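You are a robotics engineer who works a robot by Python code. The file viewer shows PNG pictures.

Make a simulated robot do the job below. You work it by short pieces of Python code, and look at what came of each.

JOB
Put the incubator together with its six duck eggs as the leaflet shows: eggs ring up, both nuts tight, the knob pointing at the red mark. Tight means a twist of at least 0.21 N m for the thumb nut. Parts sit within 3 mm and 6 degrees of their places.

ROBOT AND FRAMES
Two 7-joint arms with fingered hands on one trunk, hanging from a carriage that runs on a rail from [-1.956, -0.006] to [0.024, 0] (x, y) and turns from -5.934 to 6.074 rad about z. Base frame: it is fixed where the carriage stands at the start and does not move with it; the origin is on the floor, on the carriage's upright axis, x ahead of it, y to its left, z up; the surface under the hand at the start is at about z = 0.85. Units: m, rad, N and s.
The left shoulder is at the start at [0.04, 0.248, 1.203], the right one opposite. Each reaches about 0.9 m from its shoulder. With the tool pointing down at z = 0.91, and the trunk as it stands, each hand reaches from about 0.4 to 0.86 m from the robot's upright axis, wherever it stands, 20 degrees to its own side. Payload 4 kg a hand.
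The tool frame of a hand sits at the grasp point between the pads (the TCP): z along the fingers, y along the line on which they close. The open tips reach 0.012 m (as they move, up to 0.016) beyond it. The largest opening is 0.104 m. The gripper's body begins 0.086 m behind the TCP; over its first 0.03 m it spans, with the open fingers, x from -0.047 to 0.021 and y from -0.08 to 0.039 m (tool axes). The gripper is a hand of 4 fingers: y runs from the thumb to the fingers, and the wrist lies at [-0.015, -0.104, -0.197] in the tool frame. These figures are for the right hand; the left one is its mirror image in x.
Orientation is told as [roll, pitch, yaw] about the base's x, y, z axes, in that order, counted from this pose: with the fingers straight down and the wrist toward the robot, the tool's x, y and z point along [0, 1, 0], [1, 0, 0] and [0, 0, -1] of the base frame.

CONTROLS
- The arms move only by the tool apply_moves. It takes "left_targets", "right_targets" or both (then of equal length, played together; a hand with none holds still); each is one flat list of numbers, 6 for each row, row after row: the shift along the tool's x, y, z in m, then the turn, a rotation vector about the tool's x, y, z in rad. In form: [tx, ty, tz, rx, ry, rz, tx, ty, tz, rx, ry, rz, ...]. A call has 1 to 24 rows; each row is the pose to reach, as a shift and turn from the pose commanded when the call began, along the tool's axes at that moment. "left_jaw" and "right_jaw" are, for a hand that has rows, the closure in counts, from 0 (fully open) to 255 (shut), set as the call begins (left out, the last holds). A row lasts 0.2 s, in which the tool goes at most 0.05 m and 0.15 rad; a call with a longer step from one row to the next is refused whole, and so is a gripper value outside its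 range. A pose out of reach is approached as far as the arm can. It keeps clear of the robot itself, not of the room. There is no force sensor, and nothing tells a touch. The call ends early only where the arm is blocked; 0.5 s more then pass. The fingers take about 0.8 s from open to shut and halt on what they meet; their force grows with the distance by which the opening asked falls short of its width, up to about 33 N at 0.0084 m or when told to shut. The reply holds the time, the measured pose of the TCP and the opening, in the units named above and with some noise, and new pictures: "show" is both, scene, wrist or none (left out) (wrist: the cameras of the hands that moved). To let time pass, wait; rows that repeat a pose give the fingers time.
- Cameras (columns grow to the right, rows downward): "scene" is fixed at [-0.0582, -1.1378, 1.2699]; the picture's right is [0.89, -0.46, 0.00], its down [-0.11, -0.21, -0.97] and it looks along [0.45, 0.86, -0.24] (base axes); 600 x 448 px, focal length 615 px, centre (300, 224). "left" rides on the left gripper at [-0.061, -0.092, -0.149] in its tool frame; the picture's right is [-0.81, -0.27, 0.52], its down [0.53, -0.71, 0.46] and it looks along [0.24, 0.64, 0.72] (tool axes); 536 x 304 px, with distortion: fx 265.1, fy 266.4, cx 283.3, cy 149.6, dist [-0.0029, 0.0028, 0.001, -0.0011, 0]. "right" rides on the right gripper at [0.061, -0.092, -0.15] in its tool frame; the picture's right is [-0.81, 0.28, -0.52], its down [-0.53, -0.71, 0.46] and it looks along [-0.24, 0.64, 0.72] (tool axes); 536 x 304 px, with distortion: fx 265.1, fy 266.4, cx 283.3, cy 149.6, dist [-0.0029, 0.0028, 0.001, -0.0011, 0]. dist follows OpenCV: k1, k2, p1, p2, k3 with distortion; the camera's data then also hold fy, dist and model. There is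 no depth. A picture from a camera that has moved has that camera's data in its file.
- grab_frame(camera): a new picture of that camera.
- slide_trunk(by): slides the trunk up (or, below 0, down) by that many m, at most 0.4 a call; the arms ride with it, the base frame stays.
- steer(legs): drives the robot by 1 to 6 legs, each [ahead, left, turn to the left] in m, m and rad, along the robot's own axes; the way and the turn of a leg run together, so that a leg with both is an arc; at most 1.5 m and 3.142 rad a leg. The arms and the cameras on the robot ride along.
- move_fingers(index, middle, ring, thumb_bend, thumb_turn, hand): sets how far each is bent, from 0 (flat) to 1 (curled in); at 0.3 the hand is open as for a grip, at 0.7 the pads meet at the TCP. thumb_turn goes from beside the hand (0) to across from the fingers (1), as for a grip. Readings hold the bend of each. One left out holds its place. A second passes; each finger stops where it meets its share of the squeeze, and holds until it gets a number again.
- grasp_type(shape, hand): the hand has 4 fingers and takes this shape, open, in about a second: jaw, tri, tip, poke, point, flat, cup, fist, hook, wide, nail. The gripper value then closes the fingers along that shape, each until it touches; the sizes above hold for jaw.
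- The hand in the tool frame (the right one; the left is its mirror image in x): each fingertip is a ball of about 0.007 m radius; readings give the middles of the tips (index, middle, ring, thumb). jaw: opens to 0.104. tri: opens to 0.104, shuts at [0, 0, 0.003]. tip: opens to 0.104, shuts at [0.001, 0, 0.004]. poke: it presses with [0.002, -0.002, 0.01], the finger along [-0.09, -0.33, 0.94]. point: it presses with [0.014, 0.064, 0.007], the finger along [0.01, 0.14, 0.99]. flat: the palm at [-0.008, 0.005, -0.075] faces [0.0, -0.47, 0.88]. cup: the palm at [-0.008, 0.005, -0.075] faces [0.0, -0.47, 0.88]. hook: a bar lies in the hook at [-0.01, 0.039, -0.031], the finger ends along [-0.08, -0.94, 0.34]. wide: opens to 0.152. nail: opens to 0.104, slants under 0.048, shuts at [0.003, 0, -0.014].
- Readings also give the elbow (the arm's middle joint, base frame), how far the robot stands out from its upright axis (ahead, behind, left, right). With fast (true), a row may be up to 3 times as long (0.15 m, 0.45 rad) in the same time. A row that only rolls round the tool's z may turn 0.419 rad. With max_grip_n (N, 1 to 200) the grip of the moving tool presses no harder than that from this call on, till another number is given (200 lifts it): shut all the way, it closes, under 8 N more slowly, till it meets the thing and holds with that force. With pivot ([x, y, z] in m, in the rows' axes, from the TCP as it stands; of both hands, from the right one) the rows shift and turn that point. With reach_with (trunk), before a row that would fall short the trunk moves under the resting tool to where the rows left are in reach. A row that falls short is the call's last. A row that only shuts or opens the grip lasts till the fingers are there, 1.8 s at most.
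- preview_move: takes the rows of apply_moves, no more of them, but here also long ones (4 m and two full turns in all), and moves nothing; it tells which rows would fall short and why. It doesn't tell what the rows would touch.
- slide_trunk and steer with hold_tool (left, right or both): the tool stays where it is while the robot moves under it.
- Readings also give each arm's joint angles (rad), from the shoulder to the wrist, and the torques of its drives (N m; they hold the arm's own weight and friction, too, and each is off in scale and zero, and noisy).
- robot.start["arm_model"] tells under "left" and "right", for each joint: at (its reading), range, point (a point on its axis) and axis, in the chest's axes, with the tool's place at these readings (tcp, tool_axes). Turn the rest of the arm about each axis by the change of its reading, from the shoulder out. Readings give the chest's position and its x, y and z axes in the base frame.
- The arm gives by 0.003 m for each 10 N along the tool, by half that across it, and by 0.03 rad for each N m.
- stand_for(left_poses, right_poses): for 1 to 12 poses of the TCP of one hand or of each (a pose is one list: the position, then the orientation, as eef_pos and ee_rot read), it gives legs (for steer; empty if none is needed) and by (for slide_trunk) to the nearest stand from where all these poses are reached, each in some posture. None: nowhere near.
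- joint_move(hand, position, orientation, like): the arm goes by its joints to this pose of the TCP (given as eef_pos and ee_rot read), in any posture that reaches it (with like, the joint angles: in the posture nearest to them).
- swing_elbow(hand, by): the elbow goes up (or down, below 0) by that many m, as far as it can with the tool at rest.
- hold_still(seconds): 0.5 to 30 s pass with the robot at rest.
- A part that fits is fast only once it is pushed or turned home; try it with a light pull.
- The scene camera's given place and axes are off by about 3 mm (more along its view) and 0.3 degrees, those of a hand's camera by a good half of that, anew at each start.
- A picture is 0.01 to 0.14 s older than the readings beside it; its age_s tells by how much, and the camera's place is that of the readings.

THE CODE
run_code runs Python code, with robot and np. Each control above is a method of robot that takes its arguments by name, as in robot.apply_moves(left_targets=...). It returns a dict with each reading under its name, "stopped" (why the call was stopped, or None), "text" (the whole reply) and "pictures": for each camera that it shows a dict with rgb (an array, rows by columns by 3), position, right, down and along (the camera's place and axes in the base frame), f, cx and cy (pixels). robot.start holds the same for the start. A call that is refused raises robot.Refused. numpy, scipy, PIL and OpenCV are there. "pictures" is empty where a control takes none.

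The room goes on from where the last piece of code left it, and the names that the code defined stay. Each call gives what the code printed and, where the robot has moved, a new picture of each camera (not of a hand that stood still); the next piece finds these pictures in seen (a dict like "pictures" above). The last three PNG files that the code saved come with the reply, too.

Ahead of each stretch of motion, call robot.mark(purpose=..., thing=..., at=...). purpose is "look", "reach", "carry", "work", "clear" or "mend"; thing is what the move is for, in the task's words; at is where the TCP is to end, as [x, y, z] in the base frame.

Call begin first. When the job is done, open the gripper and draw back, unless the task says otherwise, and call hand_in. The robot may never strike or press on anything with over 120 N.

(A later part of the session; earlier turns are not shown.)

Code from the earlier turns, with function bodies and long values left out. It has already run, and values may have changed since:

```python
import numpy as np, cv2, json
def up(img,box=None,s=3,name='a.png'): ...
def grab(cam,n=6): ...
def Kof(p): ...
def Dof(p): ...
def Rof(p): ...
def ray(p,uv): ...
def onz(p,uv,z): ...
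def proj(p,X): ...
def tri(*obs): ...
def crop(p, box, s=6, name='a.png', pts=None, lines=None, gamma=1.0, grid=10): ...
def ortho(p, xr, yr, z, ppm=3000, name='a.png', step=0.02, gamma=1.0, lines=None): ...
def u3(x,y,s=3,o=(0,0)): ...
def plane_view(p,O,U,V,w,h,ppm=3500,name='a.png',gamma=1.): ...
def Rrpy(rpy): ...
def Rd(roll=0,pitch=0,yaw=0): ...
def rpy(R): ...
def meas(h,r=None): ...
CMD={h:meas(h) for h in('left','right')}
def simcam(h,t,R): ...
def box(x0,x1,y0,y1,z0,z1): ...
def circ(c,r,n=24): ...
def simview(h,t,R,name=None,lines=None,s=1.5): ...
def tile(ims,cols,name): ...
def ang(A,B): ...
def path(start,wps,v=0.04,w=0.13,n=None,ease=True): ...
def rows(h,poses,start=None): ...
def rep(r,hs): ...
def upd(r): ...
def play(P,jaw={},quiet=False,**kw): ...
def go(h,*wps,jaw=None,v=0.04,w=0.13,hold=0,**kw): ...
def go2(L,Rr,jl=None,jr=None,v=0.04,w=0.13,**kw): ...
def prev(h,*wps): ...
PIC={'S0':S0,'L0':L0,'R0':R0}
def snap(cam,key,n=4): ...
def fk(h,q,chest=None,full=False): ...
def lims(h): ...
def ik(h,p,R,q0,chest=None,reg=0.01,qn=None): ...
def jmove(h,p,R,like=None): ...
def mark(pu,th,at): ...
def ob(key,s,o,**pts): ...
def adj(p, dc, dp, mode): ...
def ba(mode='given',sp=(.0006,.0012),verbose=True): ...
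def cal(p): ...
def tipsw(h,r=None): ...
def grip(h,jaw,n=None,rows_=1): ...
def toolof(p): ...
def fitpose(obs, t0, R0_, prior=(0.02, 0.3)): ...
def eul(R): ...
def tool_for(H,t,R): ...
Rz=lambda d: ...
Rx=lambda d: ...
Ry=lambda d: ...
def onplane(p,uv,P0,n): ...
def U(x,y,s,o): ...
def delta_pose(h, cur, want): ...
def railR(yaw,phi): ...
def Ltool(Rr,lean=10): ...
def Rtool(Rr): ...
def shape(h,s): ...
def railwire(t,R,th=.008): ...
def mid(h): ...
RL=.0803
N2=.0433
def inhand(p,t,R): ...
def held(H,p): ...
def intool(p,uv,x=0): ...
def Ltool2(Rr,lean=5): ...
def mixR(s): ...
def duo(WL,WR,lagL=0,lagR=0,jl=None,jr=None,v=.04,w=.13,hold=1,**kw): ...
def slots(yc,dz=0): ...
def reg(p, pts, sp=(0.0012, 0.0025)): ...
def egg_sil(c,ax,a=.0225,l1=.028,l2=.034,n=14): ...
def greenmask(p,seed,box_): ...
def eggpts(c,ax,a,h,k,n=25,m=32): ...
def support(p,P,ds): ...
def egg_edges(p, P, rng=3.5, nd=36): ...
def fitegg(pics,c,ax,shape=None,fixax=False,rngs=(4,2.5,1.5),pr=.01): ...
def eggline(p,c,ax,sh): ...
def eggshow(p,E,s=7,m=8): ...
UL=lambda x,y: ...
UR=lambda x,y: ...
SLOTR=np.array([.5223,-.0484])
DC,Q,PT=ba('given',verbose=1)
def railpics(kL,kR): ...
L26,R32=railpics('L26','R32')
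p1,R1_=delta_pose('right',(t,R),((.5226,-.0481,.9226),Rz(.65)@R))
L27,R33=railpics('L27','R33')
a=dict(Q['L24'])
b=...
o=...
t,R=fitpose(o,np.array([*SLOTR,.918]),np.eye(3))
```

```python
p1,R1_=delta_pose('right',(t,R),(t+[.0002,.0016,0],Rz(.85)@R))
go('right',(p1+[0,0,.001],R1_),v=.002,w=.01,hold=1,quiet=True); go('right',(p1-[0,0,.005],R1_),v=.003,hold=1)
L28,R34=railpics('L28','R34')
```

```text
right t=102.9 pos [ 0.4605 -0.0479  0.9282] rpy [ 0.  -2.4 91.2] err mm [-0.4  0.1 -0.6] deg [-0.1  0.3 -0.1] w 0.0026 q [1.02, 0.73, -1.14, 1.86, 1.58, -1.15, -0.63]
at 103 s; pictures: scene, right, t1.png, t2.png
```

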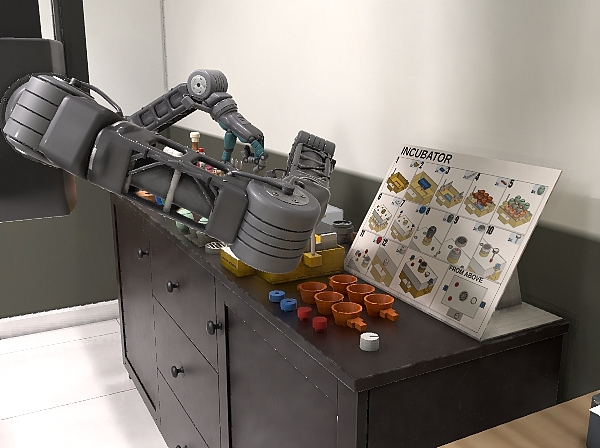

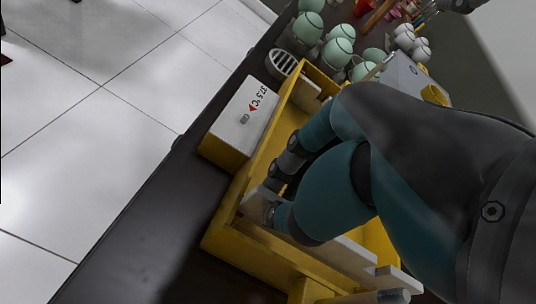

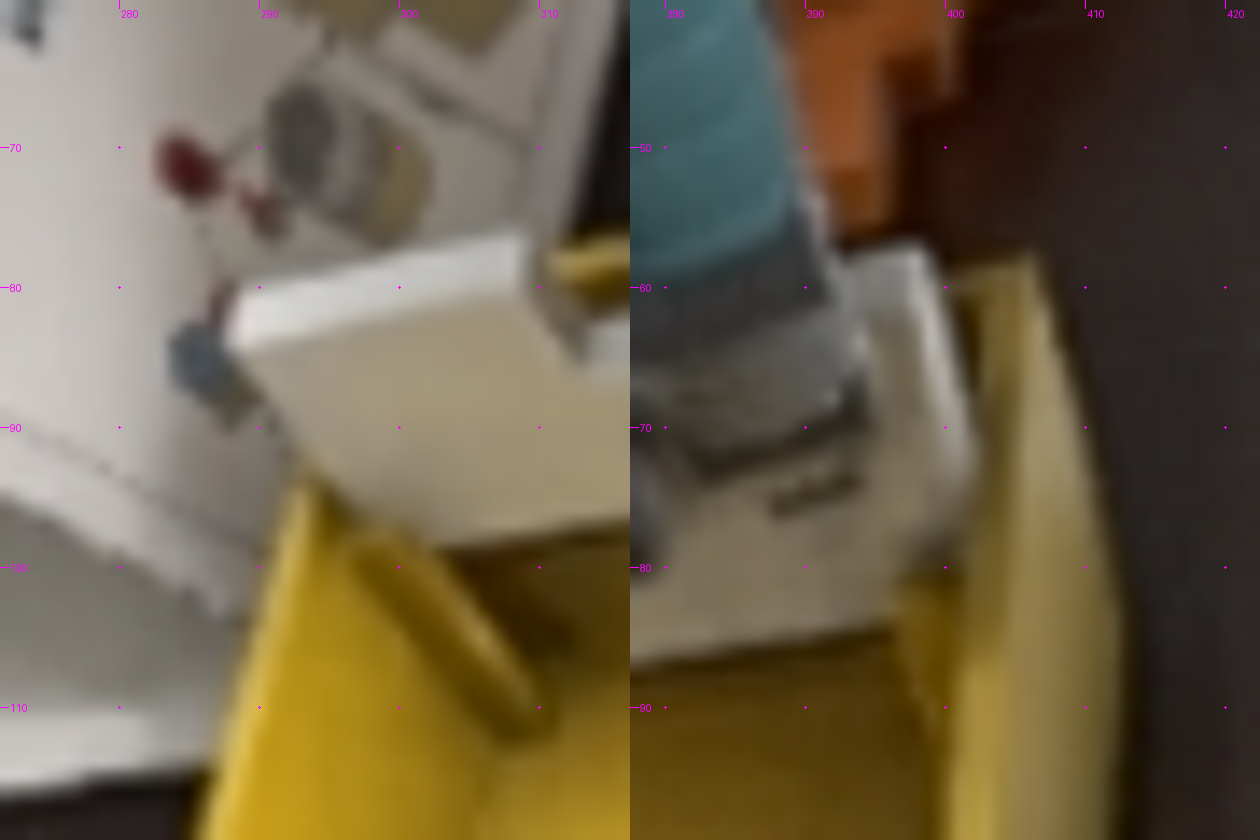

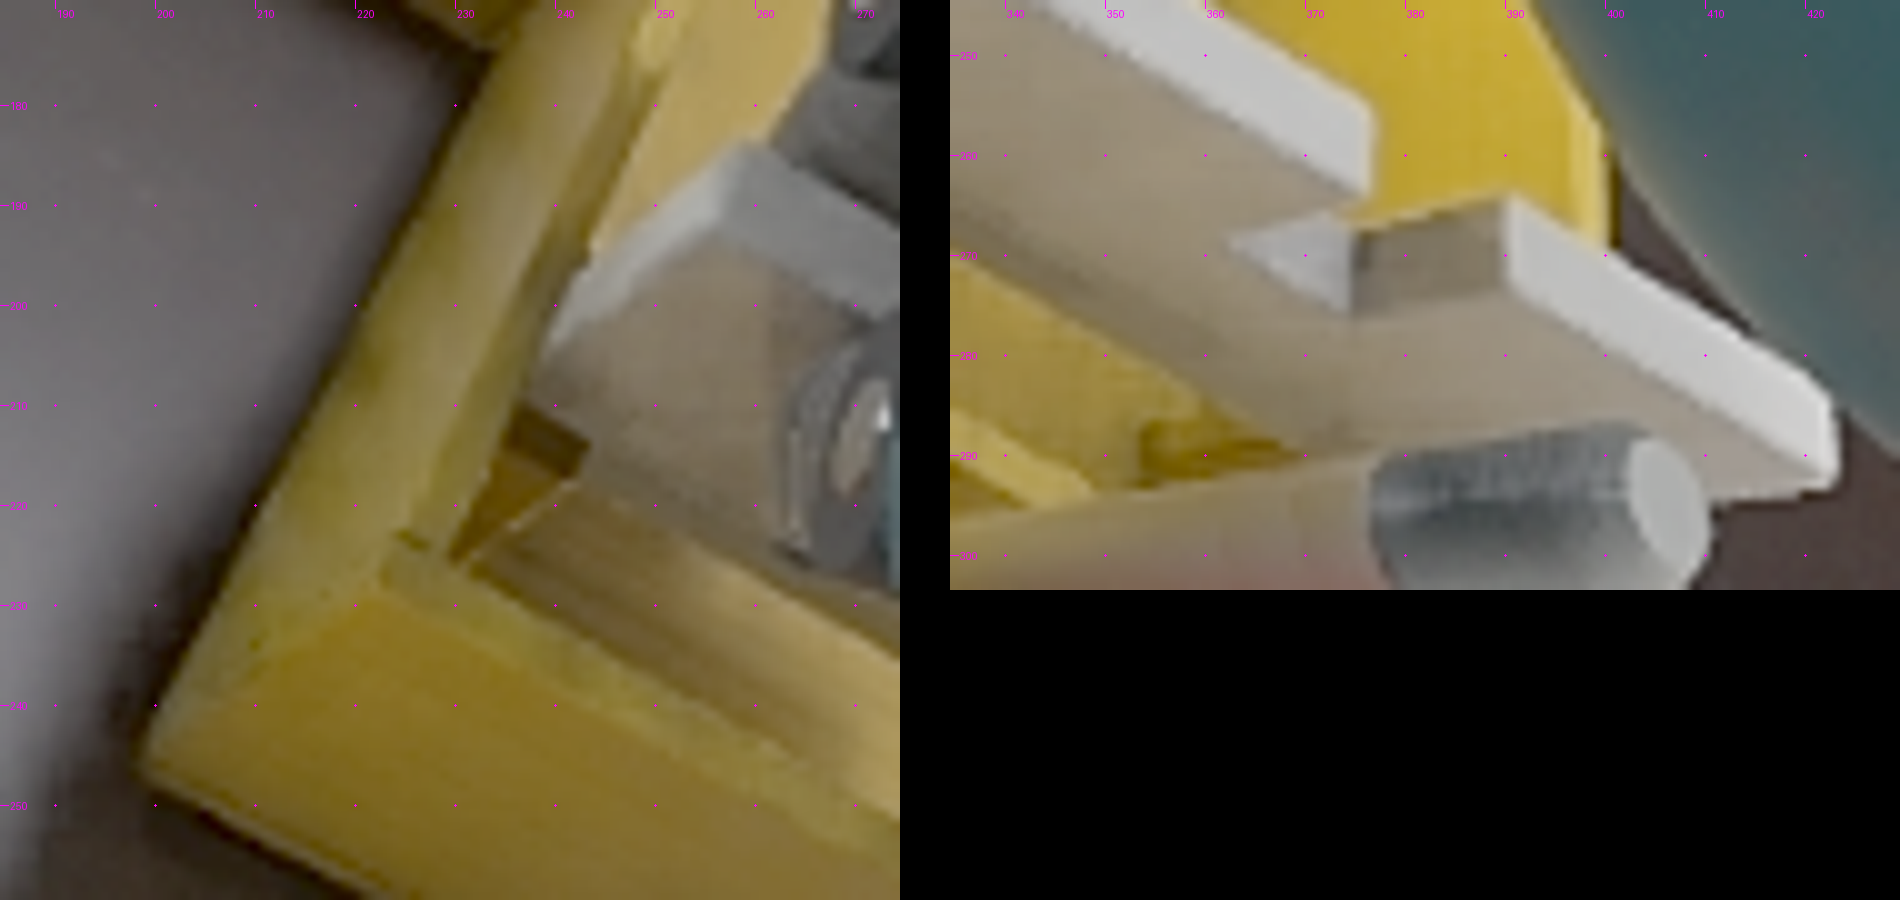

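```python
import inspect
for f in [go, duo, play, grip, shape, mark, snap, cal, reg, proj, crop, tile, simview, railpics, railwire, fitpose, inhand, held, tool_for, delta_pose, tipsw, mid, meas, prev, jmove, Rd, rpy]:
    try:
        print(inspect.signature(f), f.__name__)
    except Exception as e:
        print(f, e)
print(CMD['right'][0], rpy(CMD['right'][1]))
print(CMD['left'][0], rpy(CMD['left'][1]))
print(list(PIC.keys()))
print(list(Q.keys()))
print(PT.keys())
```

```text
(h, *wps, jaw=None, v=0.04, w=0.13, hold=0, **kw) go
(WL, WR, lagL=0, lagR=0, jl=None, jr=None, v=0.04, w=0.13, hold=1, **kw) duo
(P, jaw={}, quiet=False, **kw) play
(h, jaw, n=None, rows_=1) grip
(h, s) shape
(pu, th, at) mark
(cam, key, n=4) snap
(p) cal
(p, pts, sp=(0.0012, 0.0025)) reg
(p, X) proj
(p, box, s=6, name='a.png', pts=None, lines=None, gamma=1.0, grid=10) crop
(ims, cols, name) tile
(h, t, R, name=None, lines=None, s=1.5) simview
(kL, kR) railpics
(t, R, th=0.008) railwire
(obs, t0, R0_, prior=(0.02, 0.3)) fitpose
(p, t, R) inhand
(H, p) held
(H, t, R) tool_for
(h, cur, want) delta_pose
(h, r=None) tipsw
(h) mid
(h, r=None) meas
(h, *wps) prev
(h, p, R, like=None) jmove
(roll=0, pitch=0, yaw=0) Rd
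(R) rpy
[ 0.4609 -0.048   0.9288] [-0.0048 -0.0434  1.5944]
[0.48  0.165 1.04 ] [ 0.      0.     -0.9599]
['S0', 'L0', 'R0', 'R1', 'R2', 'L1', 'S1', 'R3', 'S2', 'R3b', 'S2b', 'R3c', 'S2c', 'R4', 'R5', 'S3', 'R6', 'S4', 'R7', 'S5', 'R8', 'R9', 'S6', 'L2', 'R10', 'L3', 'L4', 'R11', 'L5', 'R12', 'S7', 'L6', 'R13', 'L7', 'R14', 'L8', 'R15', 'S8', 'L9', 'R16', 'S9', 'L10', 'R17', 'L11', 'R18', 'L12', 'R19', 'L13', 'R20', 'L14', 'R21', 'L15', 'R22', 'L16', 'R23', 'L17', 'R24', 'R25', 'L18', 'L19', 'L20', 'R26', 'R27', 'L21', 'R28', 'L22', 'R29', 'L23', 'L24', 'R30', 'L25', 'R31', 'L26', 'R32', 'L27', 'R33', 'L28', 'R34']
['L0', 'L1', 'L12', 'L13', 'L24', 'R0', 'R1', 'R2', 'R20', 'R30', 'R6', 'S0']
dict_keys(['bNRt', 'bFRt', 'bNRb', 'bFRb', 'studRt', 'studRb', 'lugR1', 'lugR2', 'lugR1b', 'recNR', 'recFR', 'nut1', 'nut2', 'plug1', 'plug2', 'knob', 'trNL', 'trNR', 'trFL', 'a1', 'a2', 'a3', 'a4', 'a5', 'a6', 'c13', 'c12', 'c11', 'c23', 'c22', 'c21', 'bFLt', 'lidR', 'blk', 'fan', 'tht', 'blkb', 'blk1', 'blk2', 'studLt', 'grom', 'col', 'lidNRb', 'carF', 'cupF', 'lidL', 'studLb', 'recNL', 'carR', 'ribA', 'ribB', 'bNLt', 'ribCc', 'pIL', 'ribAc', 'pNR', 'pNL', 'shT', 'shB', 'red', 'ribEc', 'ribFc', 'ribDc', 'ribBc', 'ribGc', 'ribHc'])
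at 103 s; pictures: none, as the robot has not moved
```

```python
mark('carry','second rail',[0.4609,-0.048,0.9095])
t,R=CMD['right']
r=go('right',((0.4609,-0.048,0.9095),None),v=.006,hold=1)
print(r['right_joint torques'])
L,Rr=railpics('L29','R35')
crop(L,(0,0,536,304),2.5,'a.png',grid=0)
```

```text
right t=104.2 pos [ 0.4619 -0.0482  0.9093] rpy [-0.1 -2.6 91. ] err mm [ 1.  -0.2 -0.2] deg [ 0.1  0.2 -0.4] w 0.0026 q [1.0, 0.72, -1.15, 1.84, 1.56, -1.12, -0.65]
[15.83, 2.76, 9.03, 3.05, 0.15, 0.57, -0.12]
at 104 s; pictures: scene, right, t1.png, t2.png, a.png
```

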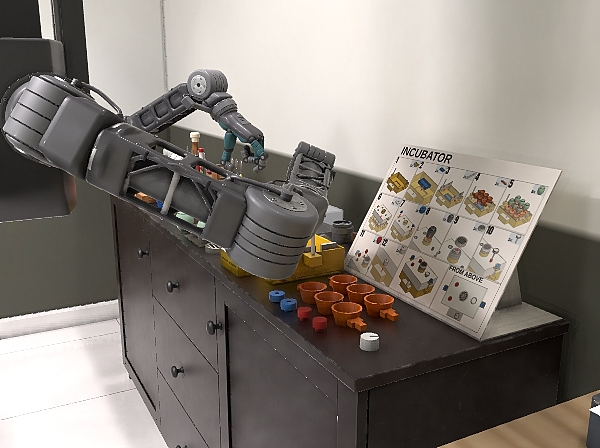

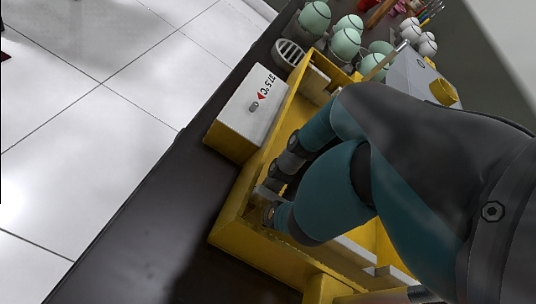

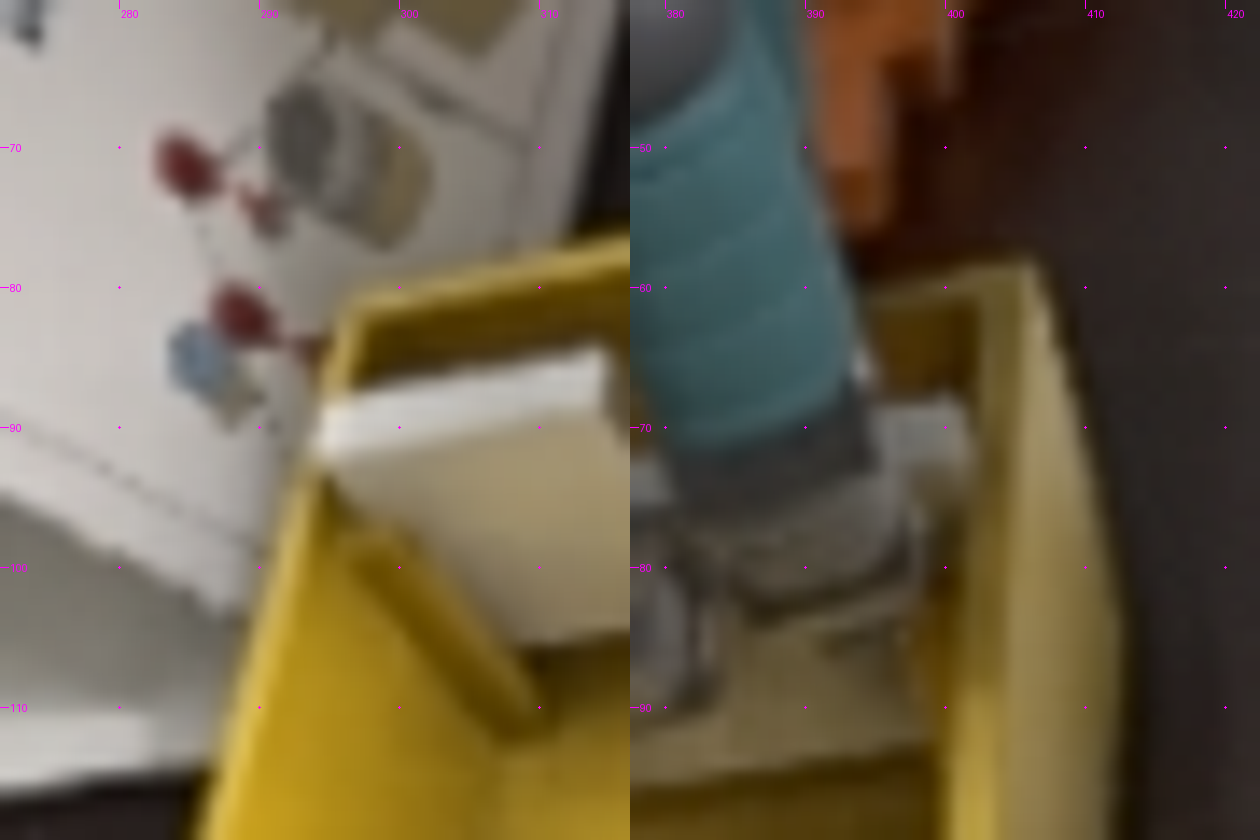

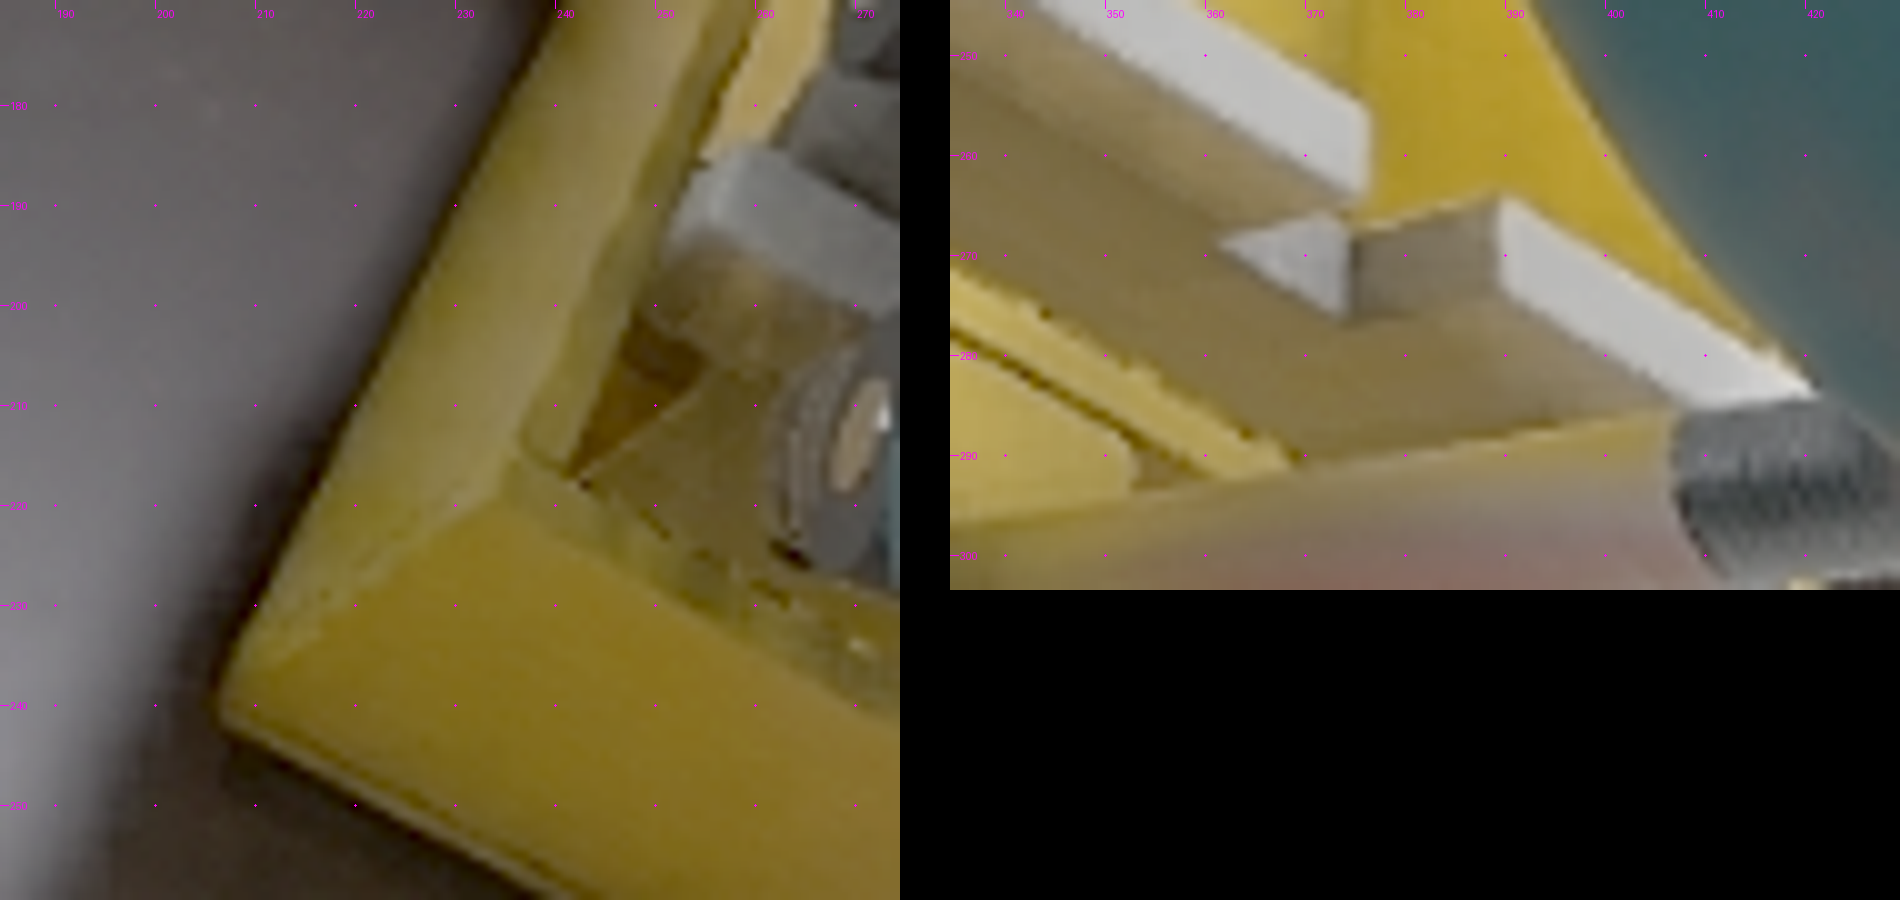

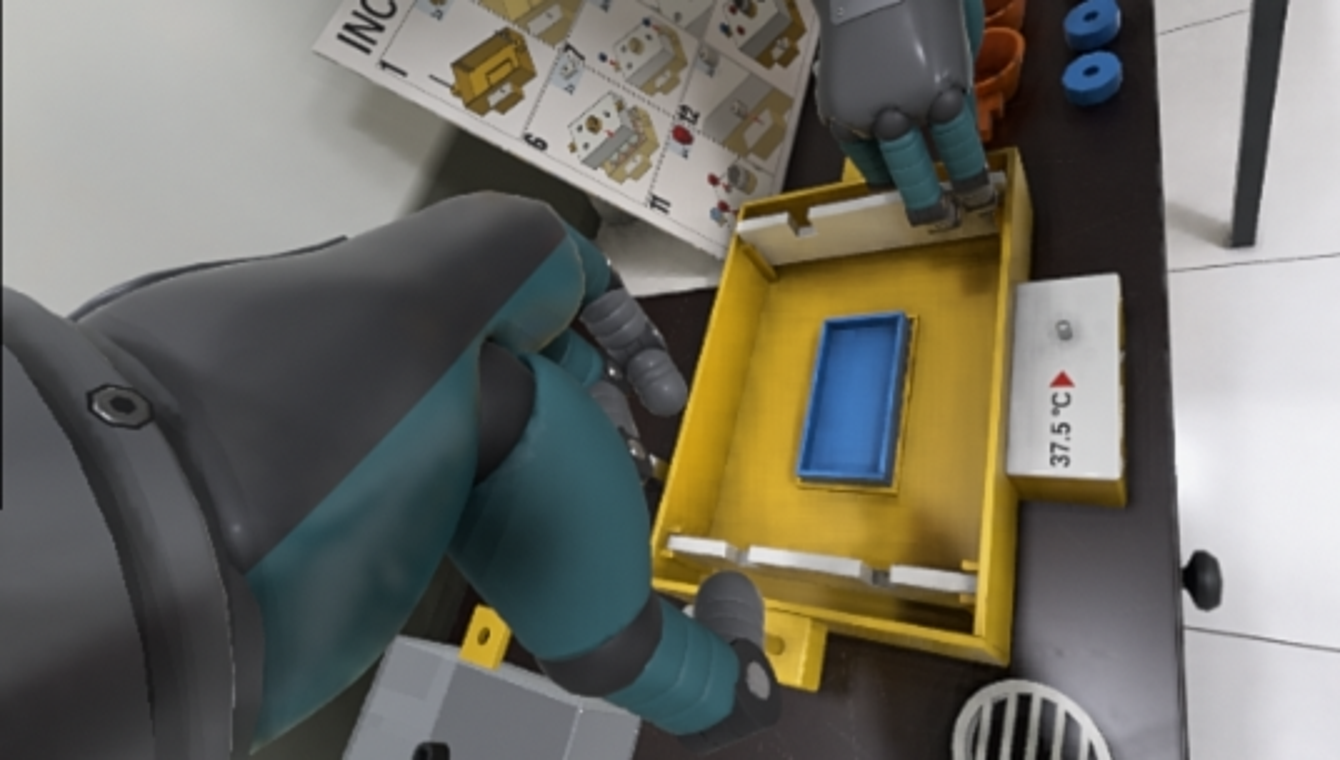

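```python
mark('clear','second rail',[0.4609,-0.046,0.94])
grip('right',226)
r=go('right',((0.4609,-0.047,0.94),None),v=.016,hold=1)
L=snap('left','L30',4); Rr=snap('right','R36',3)
a=dict(Q['L24']); a['rgb']=L['rgb']
W=railwire(np.array([0.5223,-0.048,0.878]),np.eye(3))+railwire(np.array([0.5223,0.1528,0.878]),np.eye(3))
crop(a,(270,40,430,120),9,'a.png',lines=W,grid=0)
crop(a,(270,40,430,120),9,'b.png',grid=0)
```

```text
right t=105.5 pos [ 0.4619 -0.0479  0.9097] rpy [-0.2 -2.3 91. ] err mm [1.  0.1 0.2] deg [-0.1  0.1 -0.3] w 0.0127 q [1.0, 0.72, -1.15, 1.85, 1.56, -1.12, -0.65]
tips [[0.0086, 0.0121, 0.0036], [-0.0079, 0.0125, 0.0043], [-0.0255, -0.0037, -0.0656], [0.0002, -0.0128, 0.002]] [0.65, 0.66, 1.0, 0.64, 1.0]
right t=106.8 pos [ 0.4607 -0.0465  0.9401] rpy [-0.2 -2.3 91. ] err mm [-0.2  0.5  0.1] deg [-0.1  0.1 -0.3] w 0.0128 q [1.05, 0.72, -1.14, 1.87, 1.6, -1.16, -0.61]
at 107 s; pictures: scene, right, a.png, b.png
```

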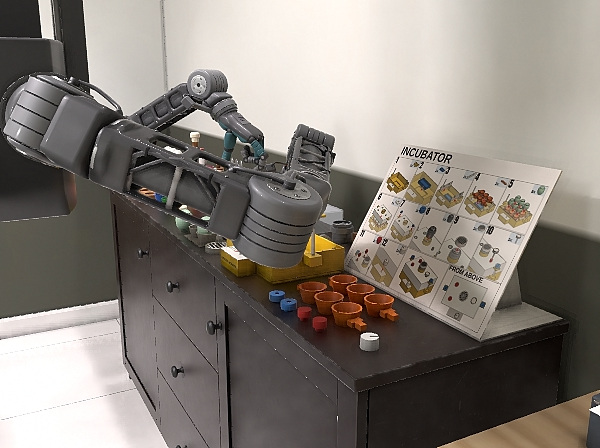

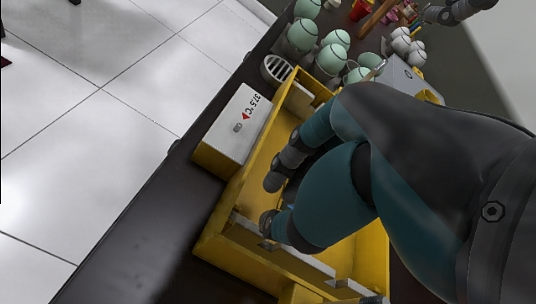

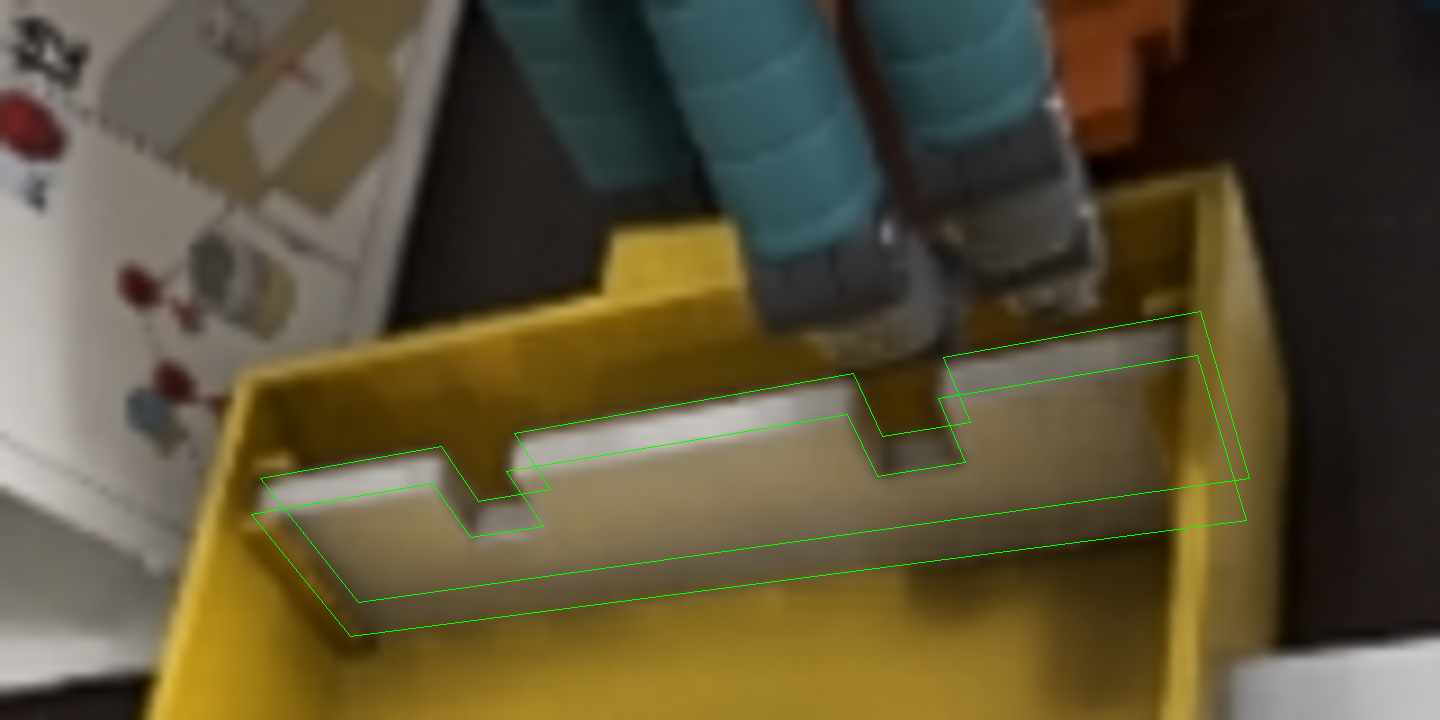

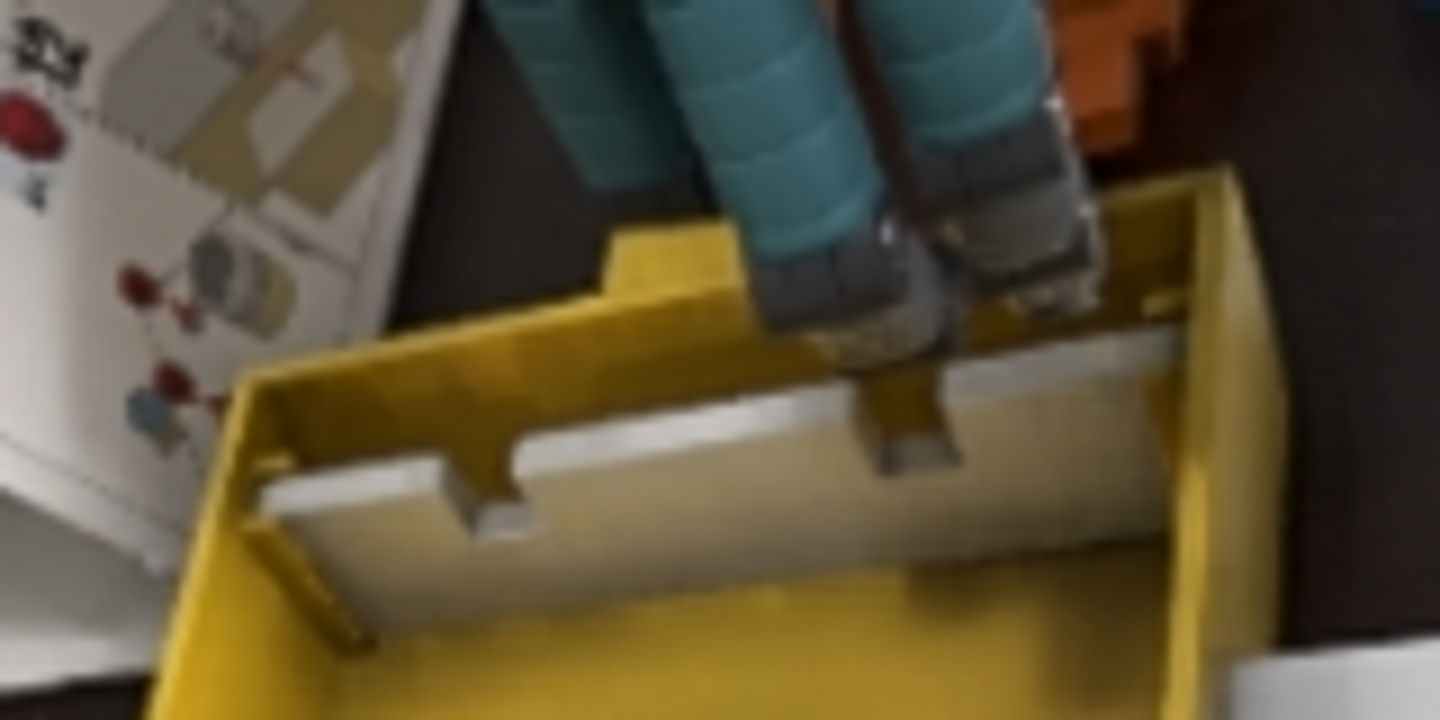

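```python
for k,p in PIC.items():
    if k[0] in 'RL':
        uv=proj(p,np.array([[0.47,-0.14,0.87],[0.47,-0.35,0.87],[0.545,-0.125,0.87],[0.545,-0.345,0.87]]))
        ins=((uv[:,0]>0)&(uv[:,0]<536)&(uv[:,1]>0)&(uv[:,1]<304)).sum()
        if ins>=2: print(k,ins,np.round(p['position'],3),uv.round(0).tolist())
S=snap('scene','S10',8)
crop(S,(255,265,415,360),10,'a.png',grid=0,gamma=.8)
```

```text
R1 4 [ 0.36  -0.363  1.252] [[106.0, 118.0], [183.0, 246.0], [152.0, 98.0], [226.0, 213.0]]
R2 4 [ 0.488 -0.487  1.11 ] [[254.0, 51.0], [179.0, 152.0], [297.0, 76.0], [246.0, 187.0]]
R3 4 [ 0.493 -0.498  1.055] [[276.0, 19.0], [200.0, 113.0], [321.0, 49.0], [274.0, 157.0]]
R3b 4 [ 0.493 -0.498  1.055] [[276.0, 19.0], [200.0, 113.0], [321.0, 49.0], [274.0, 157.0]]
R3c 4 [ 0.493 -0.498  1.055] [[276.0, 20.0], [200.0, 113.0], [321.0, 50.0], [273.0, 157.0]]
R4 4 [ 0.475 -0.52   1.016] [[310.0, 2.0], [249.0, 85.0], [353.0, 34.0], [321.0, 134.0]]
R5 4 [ 0.474 -0.52   1.059] [[294.0, 27.0], [231.0, 114.0], [335.0, 56.0], [296.0, 156.0]]
L5 4 [0.403 0.314 1.112] [[380.0, 215.0], [366.0, 175.0], [345.0, 239.0], [341.0, 191.0]]
L6 4 [0.403 0.314 1.112] [[380.0, 215.0], [366.0, 175.0], [345.0, 239.0], [341.0, 191.0]]
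L7 4 [0.403 0.314 1.112] [[380.0, 215.0], [366.0, 175.0], [345.0, 239.0], [341.0, 191.0]]
L8 4 [0.403 0.314 1.112] [[380.0, 215.0], [366.0, 175.0], [345.0, 239.0], [341.0, 191.0]]
L9 4 [0.403 0.314 1.112] [[380.0, 215.0], [366.0, 175.0], [345.0, 239.0], [341.0, 191.0]]
L10 4 [0.325 0.27  1.139] [[386.0, 238.0], [447.0, 229.0], [356.0, 204.0], [420.0, 202.0]]
L11 4 [0.326 0.236 1.131] [[382.0, 227.0], [449.0, 227.0], [355.0, 189.0], [426.0, 196.0]]
L12 4 [0.327 0.237 1.132] [[383.0, 227.0], [450.0, 226.0], [356.0, 188.0], [427.0, 195.0]]
L13 4 [0.441 0.254 1.094] [[258.0, 65.0], [228.0, 25.0], [230.0, 102.0], [205.0, 52.0]]
L14 4 [0.44  0.254 1.083] [[259.0, 66.0], [229.0, 27.0], [230.0, 104.0], [207.0, 54.0]]
L15 4 [0.439 0.256 1.072] [[255.0, 61.0], [226.0, 23.0], [225.0, 99.0], [204.0, 50.0]]
L16 4 [0.44  0.255 1.049] [[244.0, 52.0], [218.0, 15.0], [214.0, 92.0], [195.0, 43.0]]
L17 4 [0.439 0.255 1.074] [[255.0, 63.0], [227.0, 25.0], [226.0, 101.0], [204.0, 51.0]]
L24 2 [0.377 0.206 1.189] [[391.0, 47.0], [399.0, -36.0], [344.0, 64.0], [360.0, -19.0]]
L25 2 [0.376 0.206 1.189] [[390.0, 47.0], [399.0, -35.0], [344.0, 65.0], [359.0, -18.0]]
L26 2 [0.377 0.206 1.189] [[390.0, 47.0], [399.0, -35.0], [344.0, 64.0], [360.0, -18.0]]
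L27 2 [0.377 0.206 1.189] [[391.0, 47.0], [399.0, -35.0], [344.0, 65.0], [360.0, -18.0]]
L28 2 [0.377 0.206 1.189] [[390.0, 47.0], [399.0, -35.0], [344.0, 64.0], [360.0, -18.0]]
L29 2 [0.377 0.206 1.189] [[390.0, 47.0], [399.0, -35.0], [344.0, 64.0], [360.0, -18.0]]
L30 2 [0.377 0.206 1.189] [[390.0, 47.0], [399.0, -35.0], [344.0, 64.0], [360.0, -18.0]]
at 107 s; pictures: a.png
```

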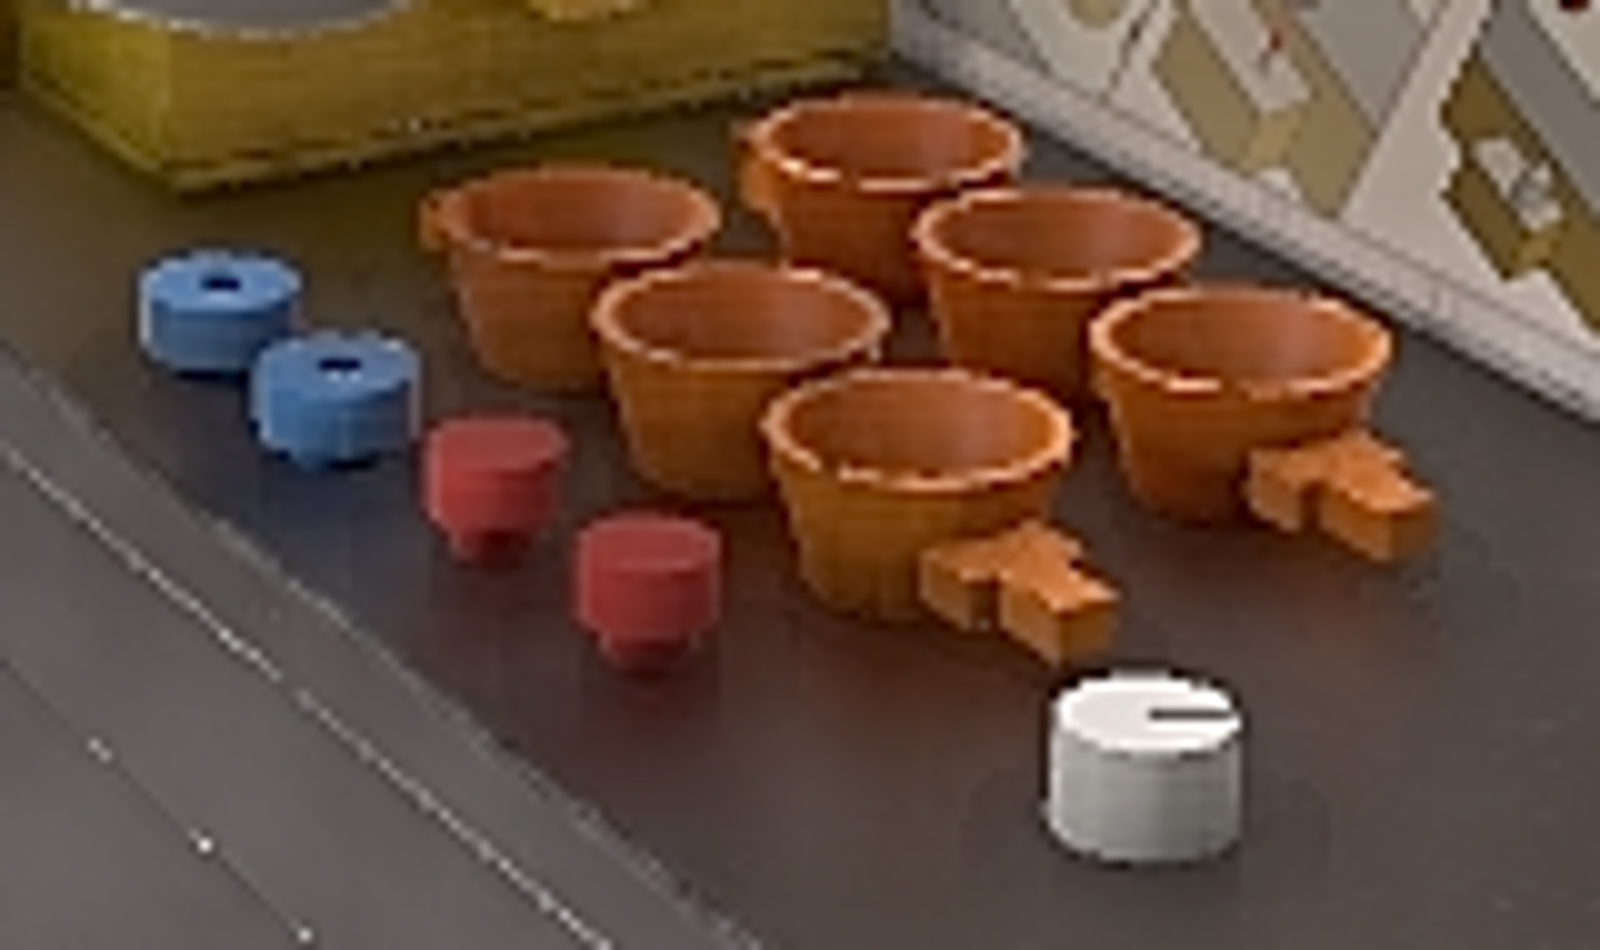

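```python
crop(Q['R2'],(150,35,330,215),8,'a.png',grid=0,gamma=.8)
crop(Q['R1'],(85,80,245,260),8,'b.png',grid=0,gamma=.8)
crop(PIC['R4'],(215,0,385,160),8,'c.png',grid=0,gamma=.8)
```

```text
at 107 s; pictures: a.png, b.png, c.png
```

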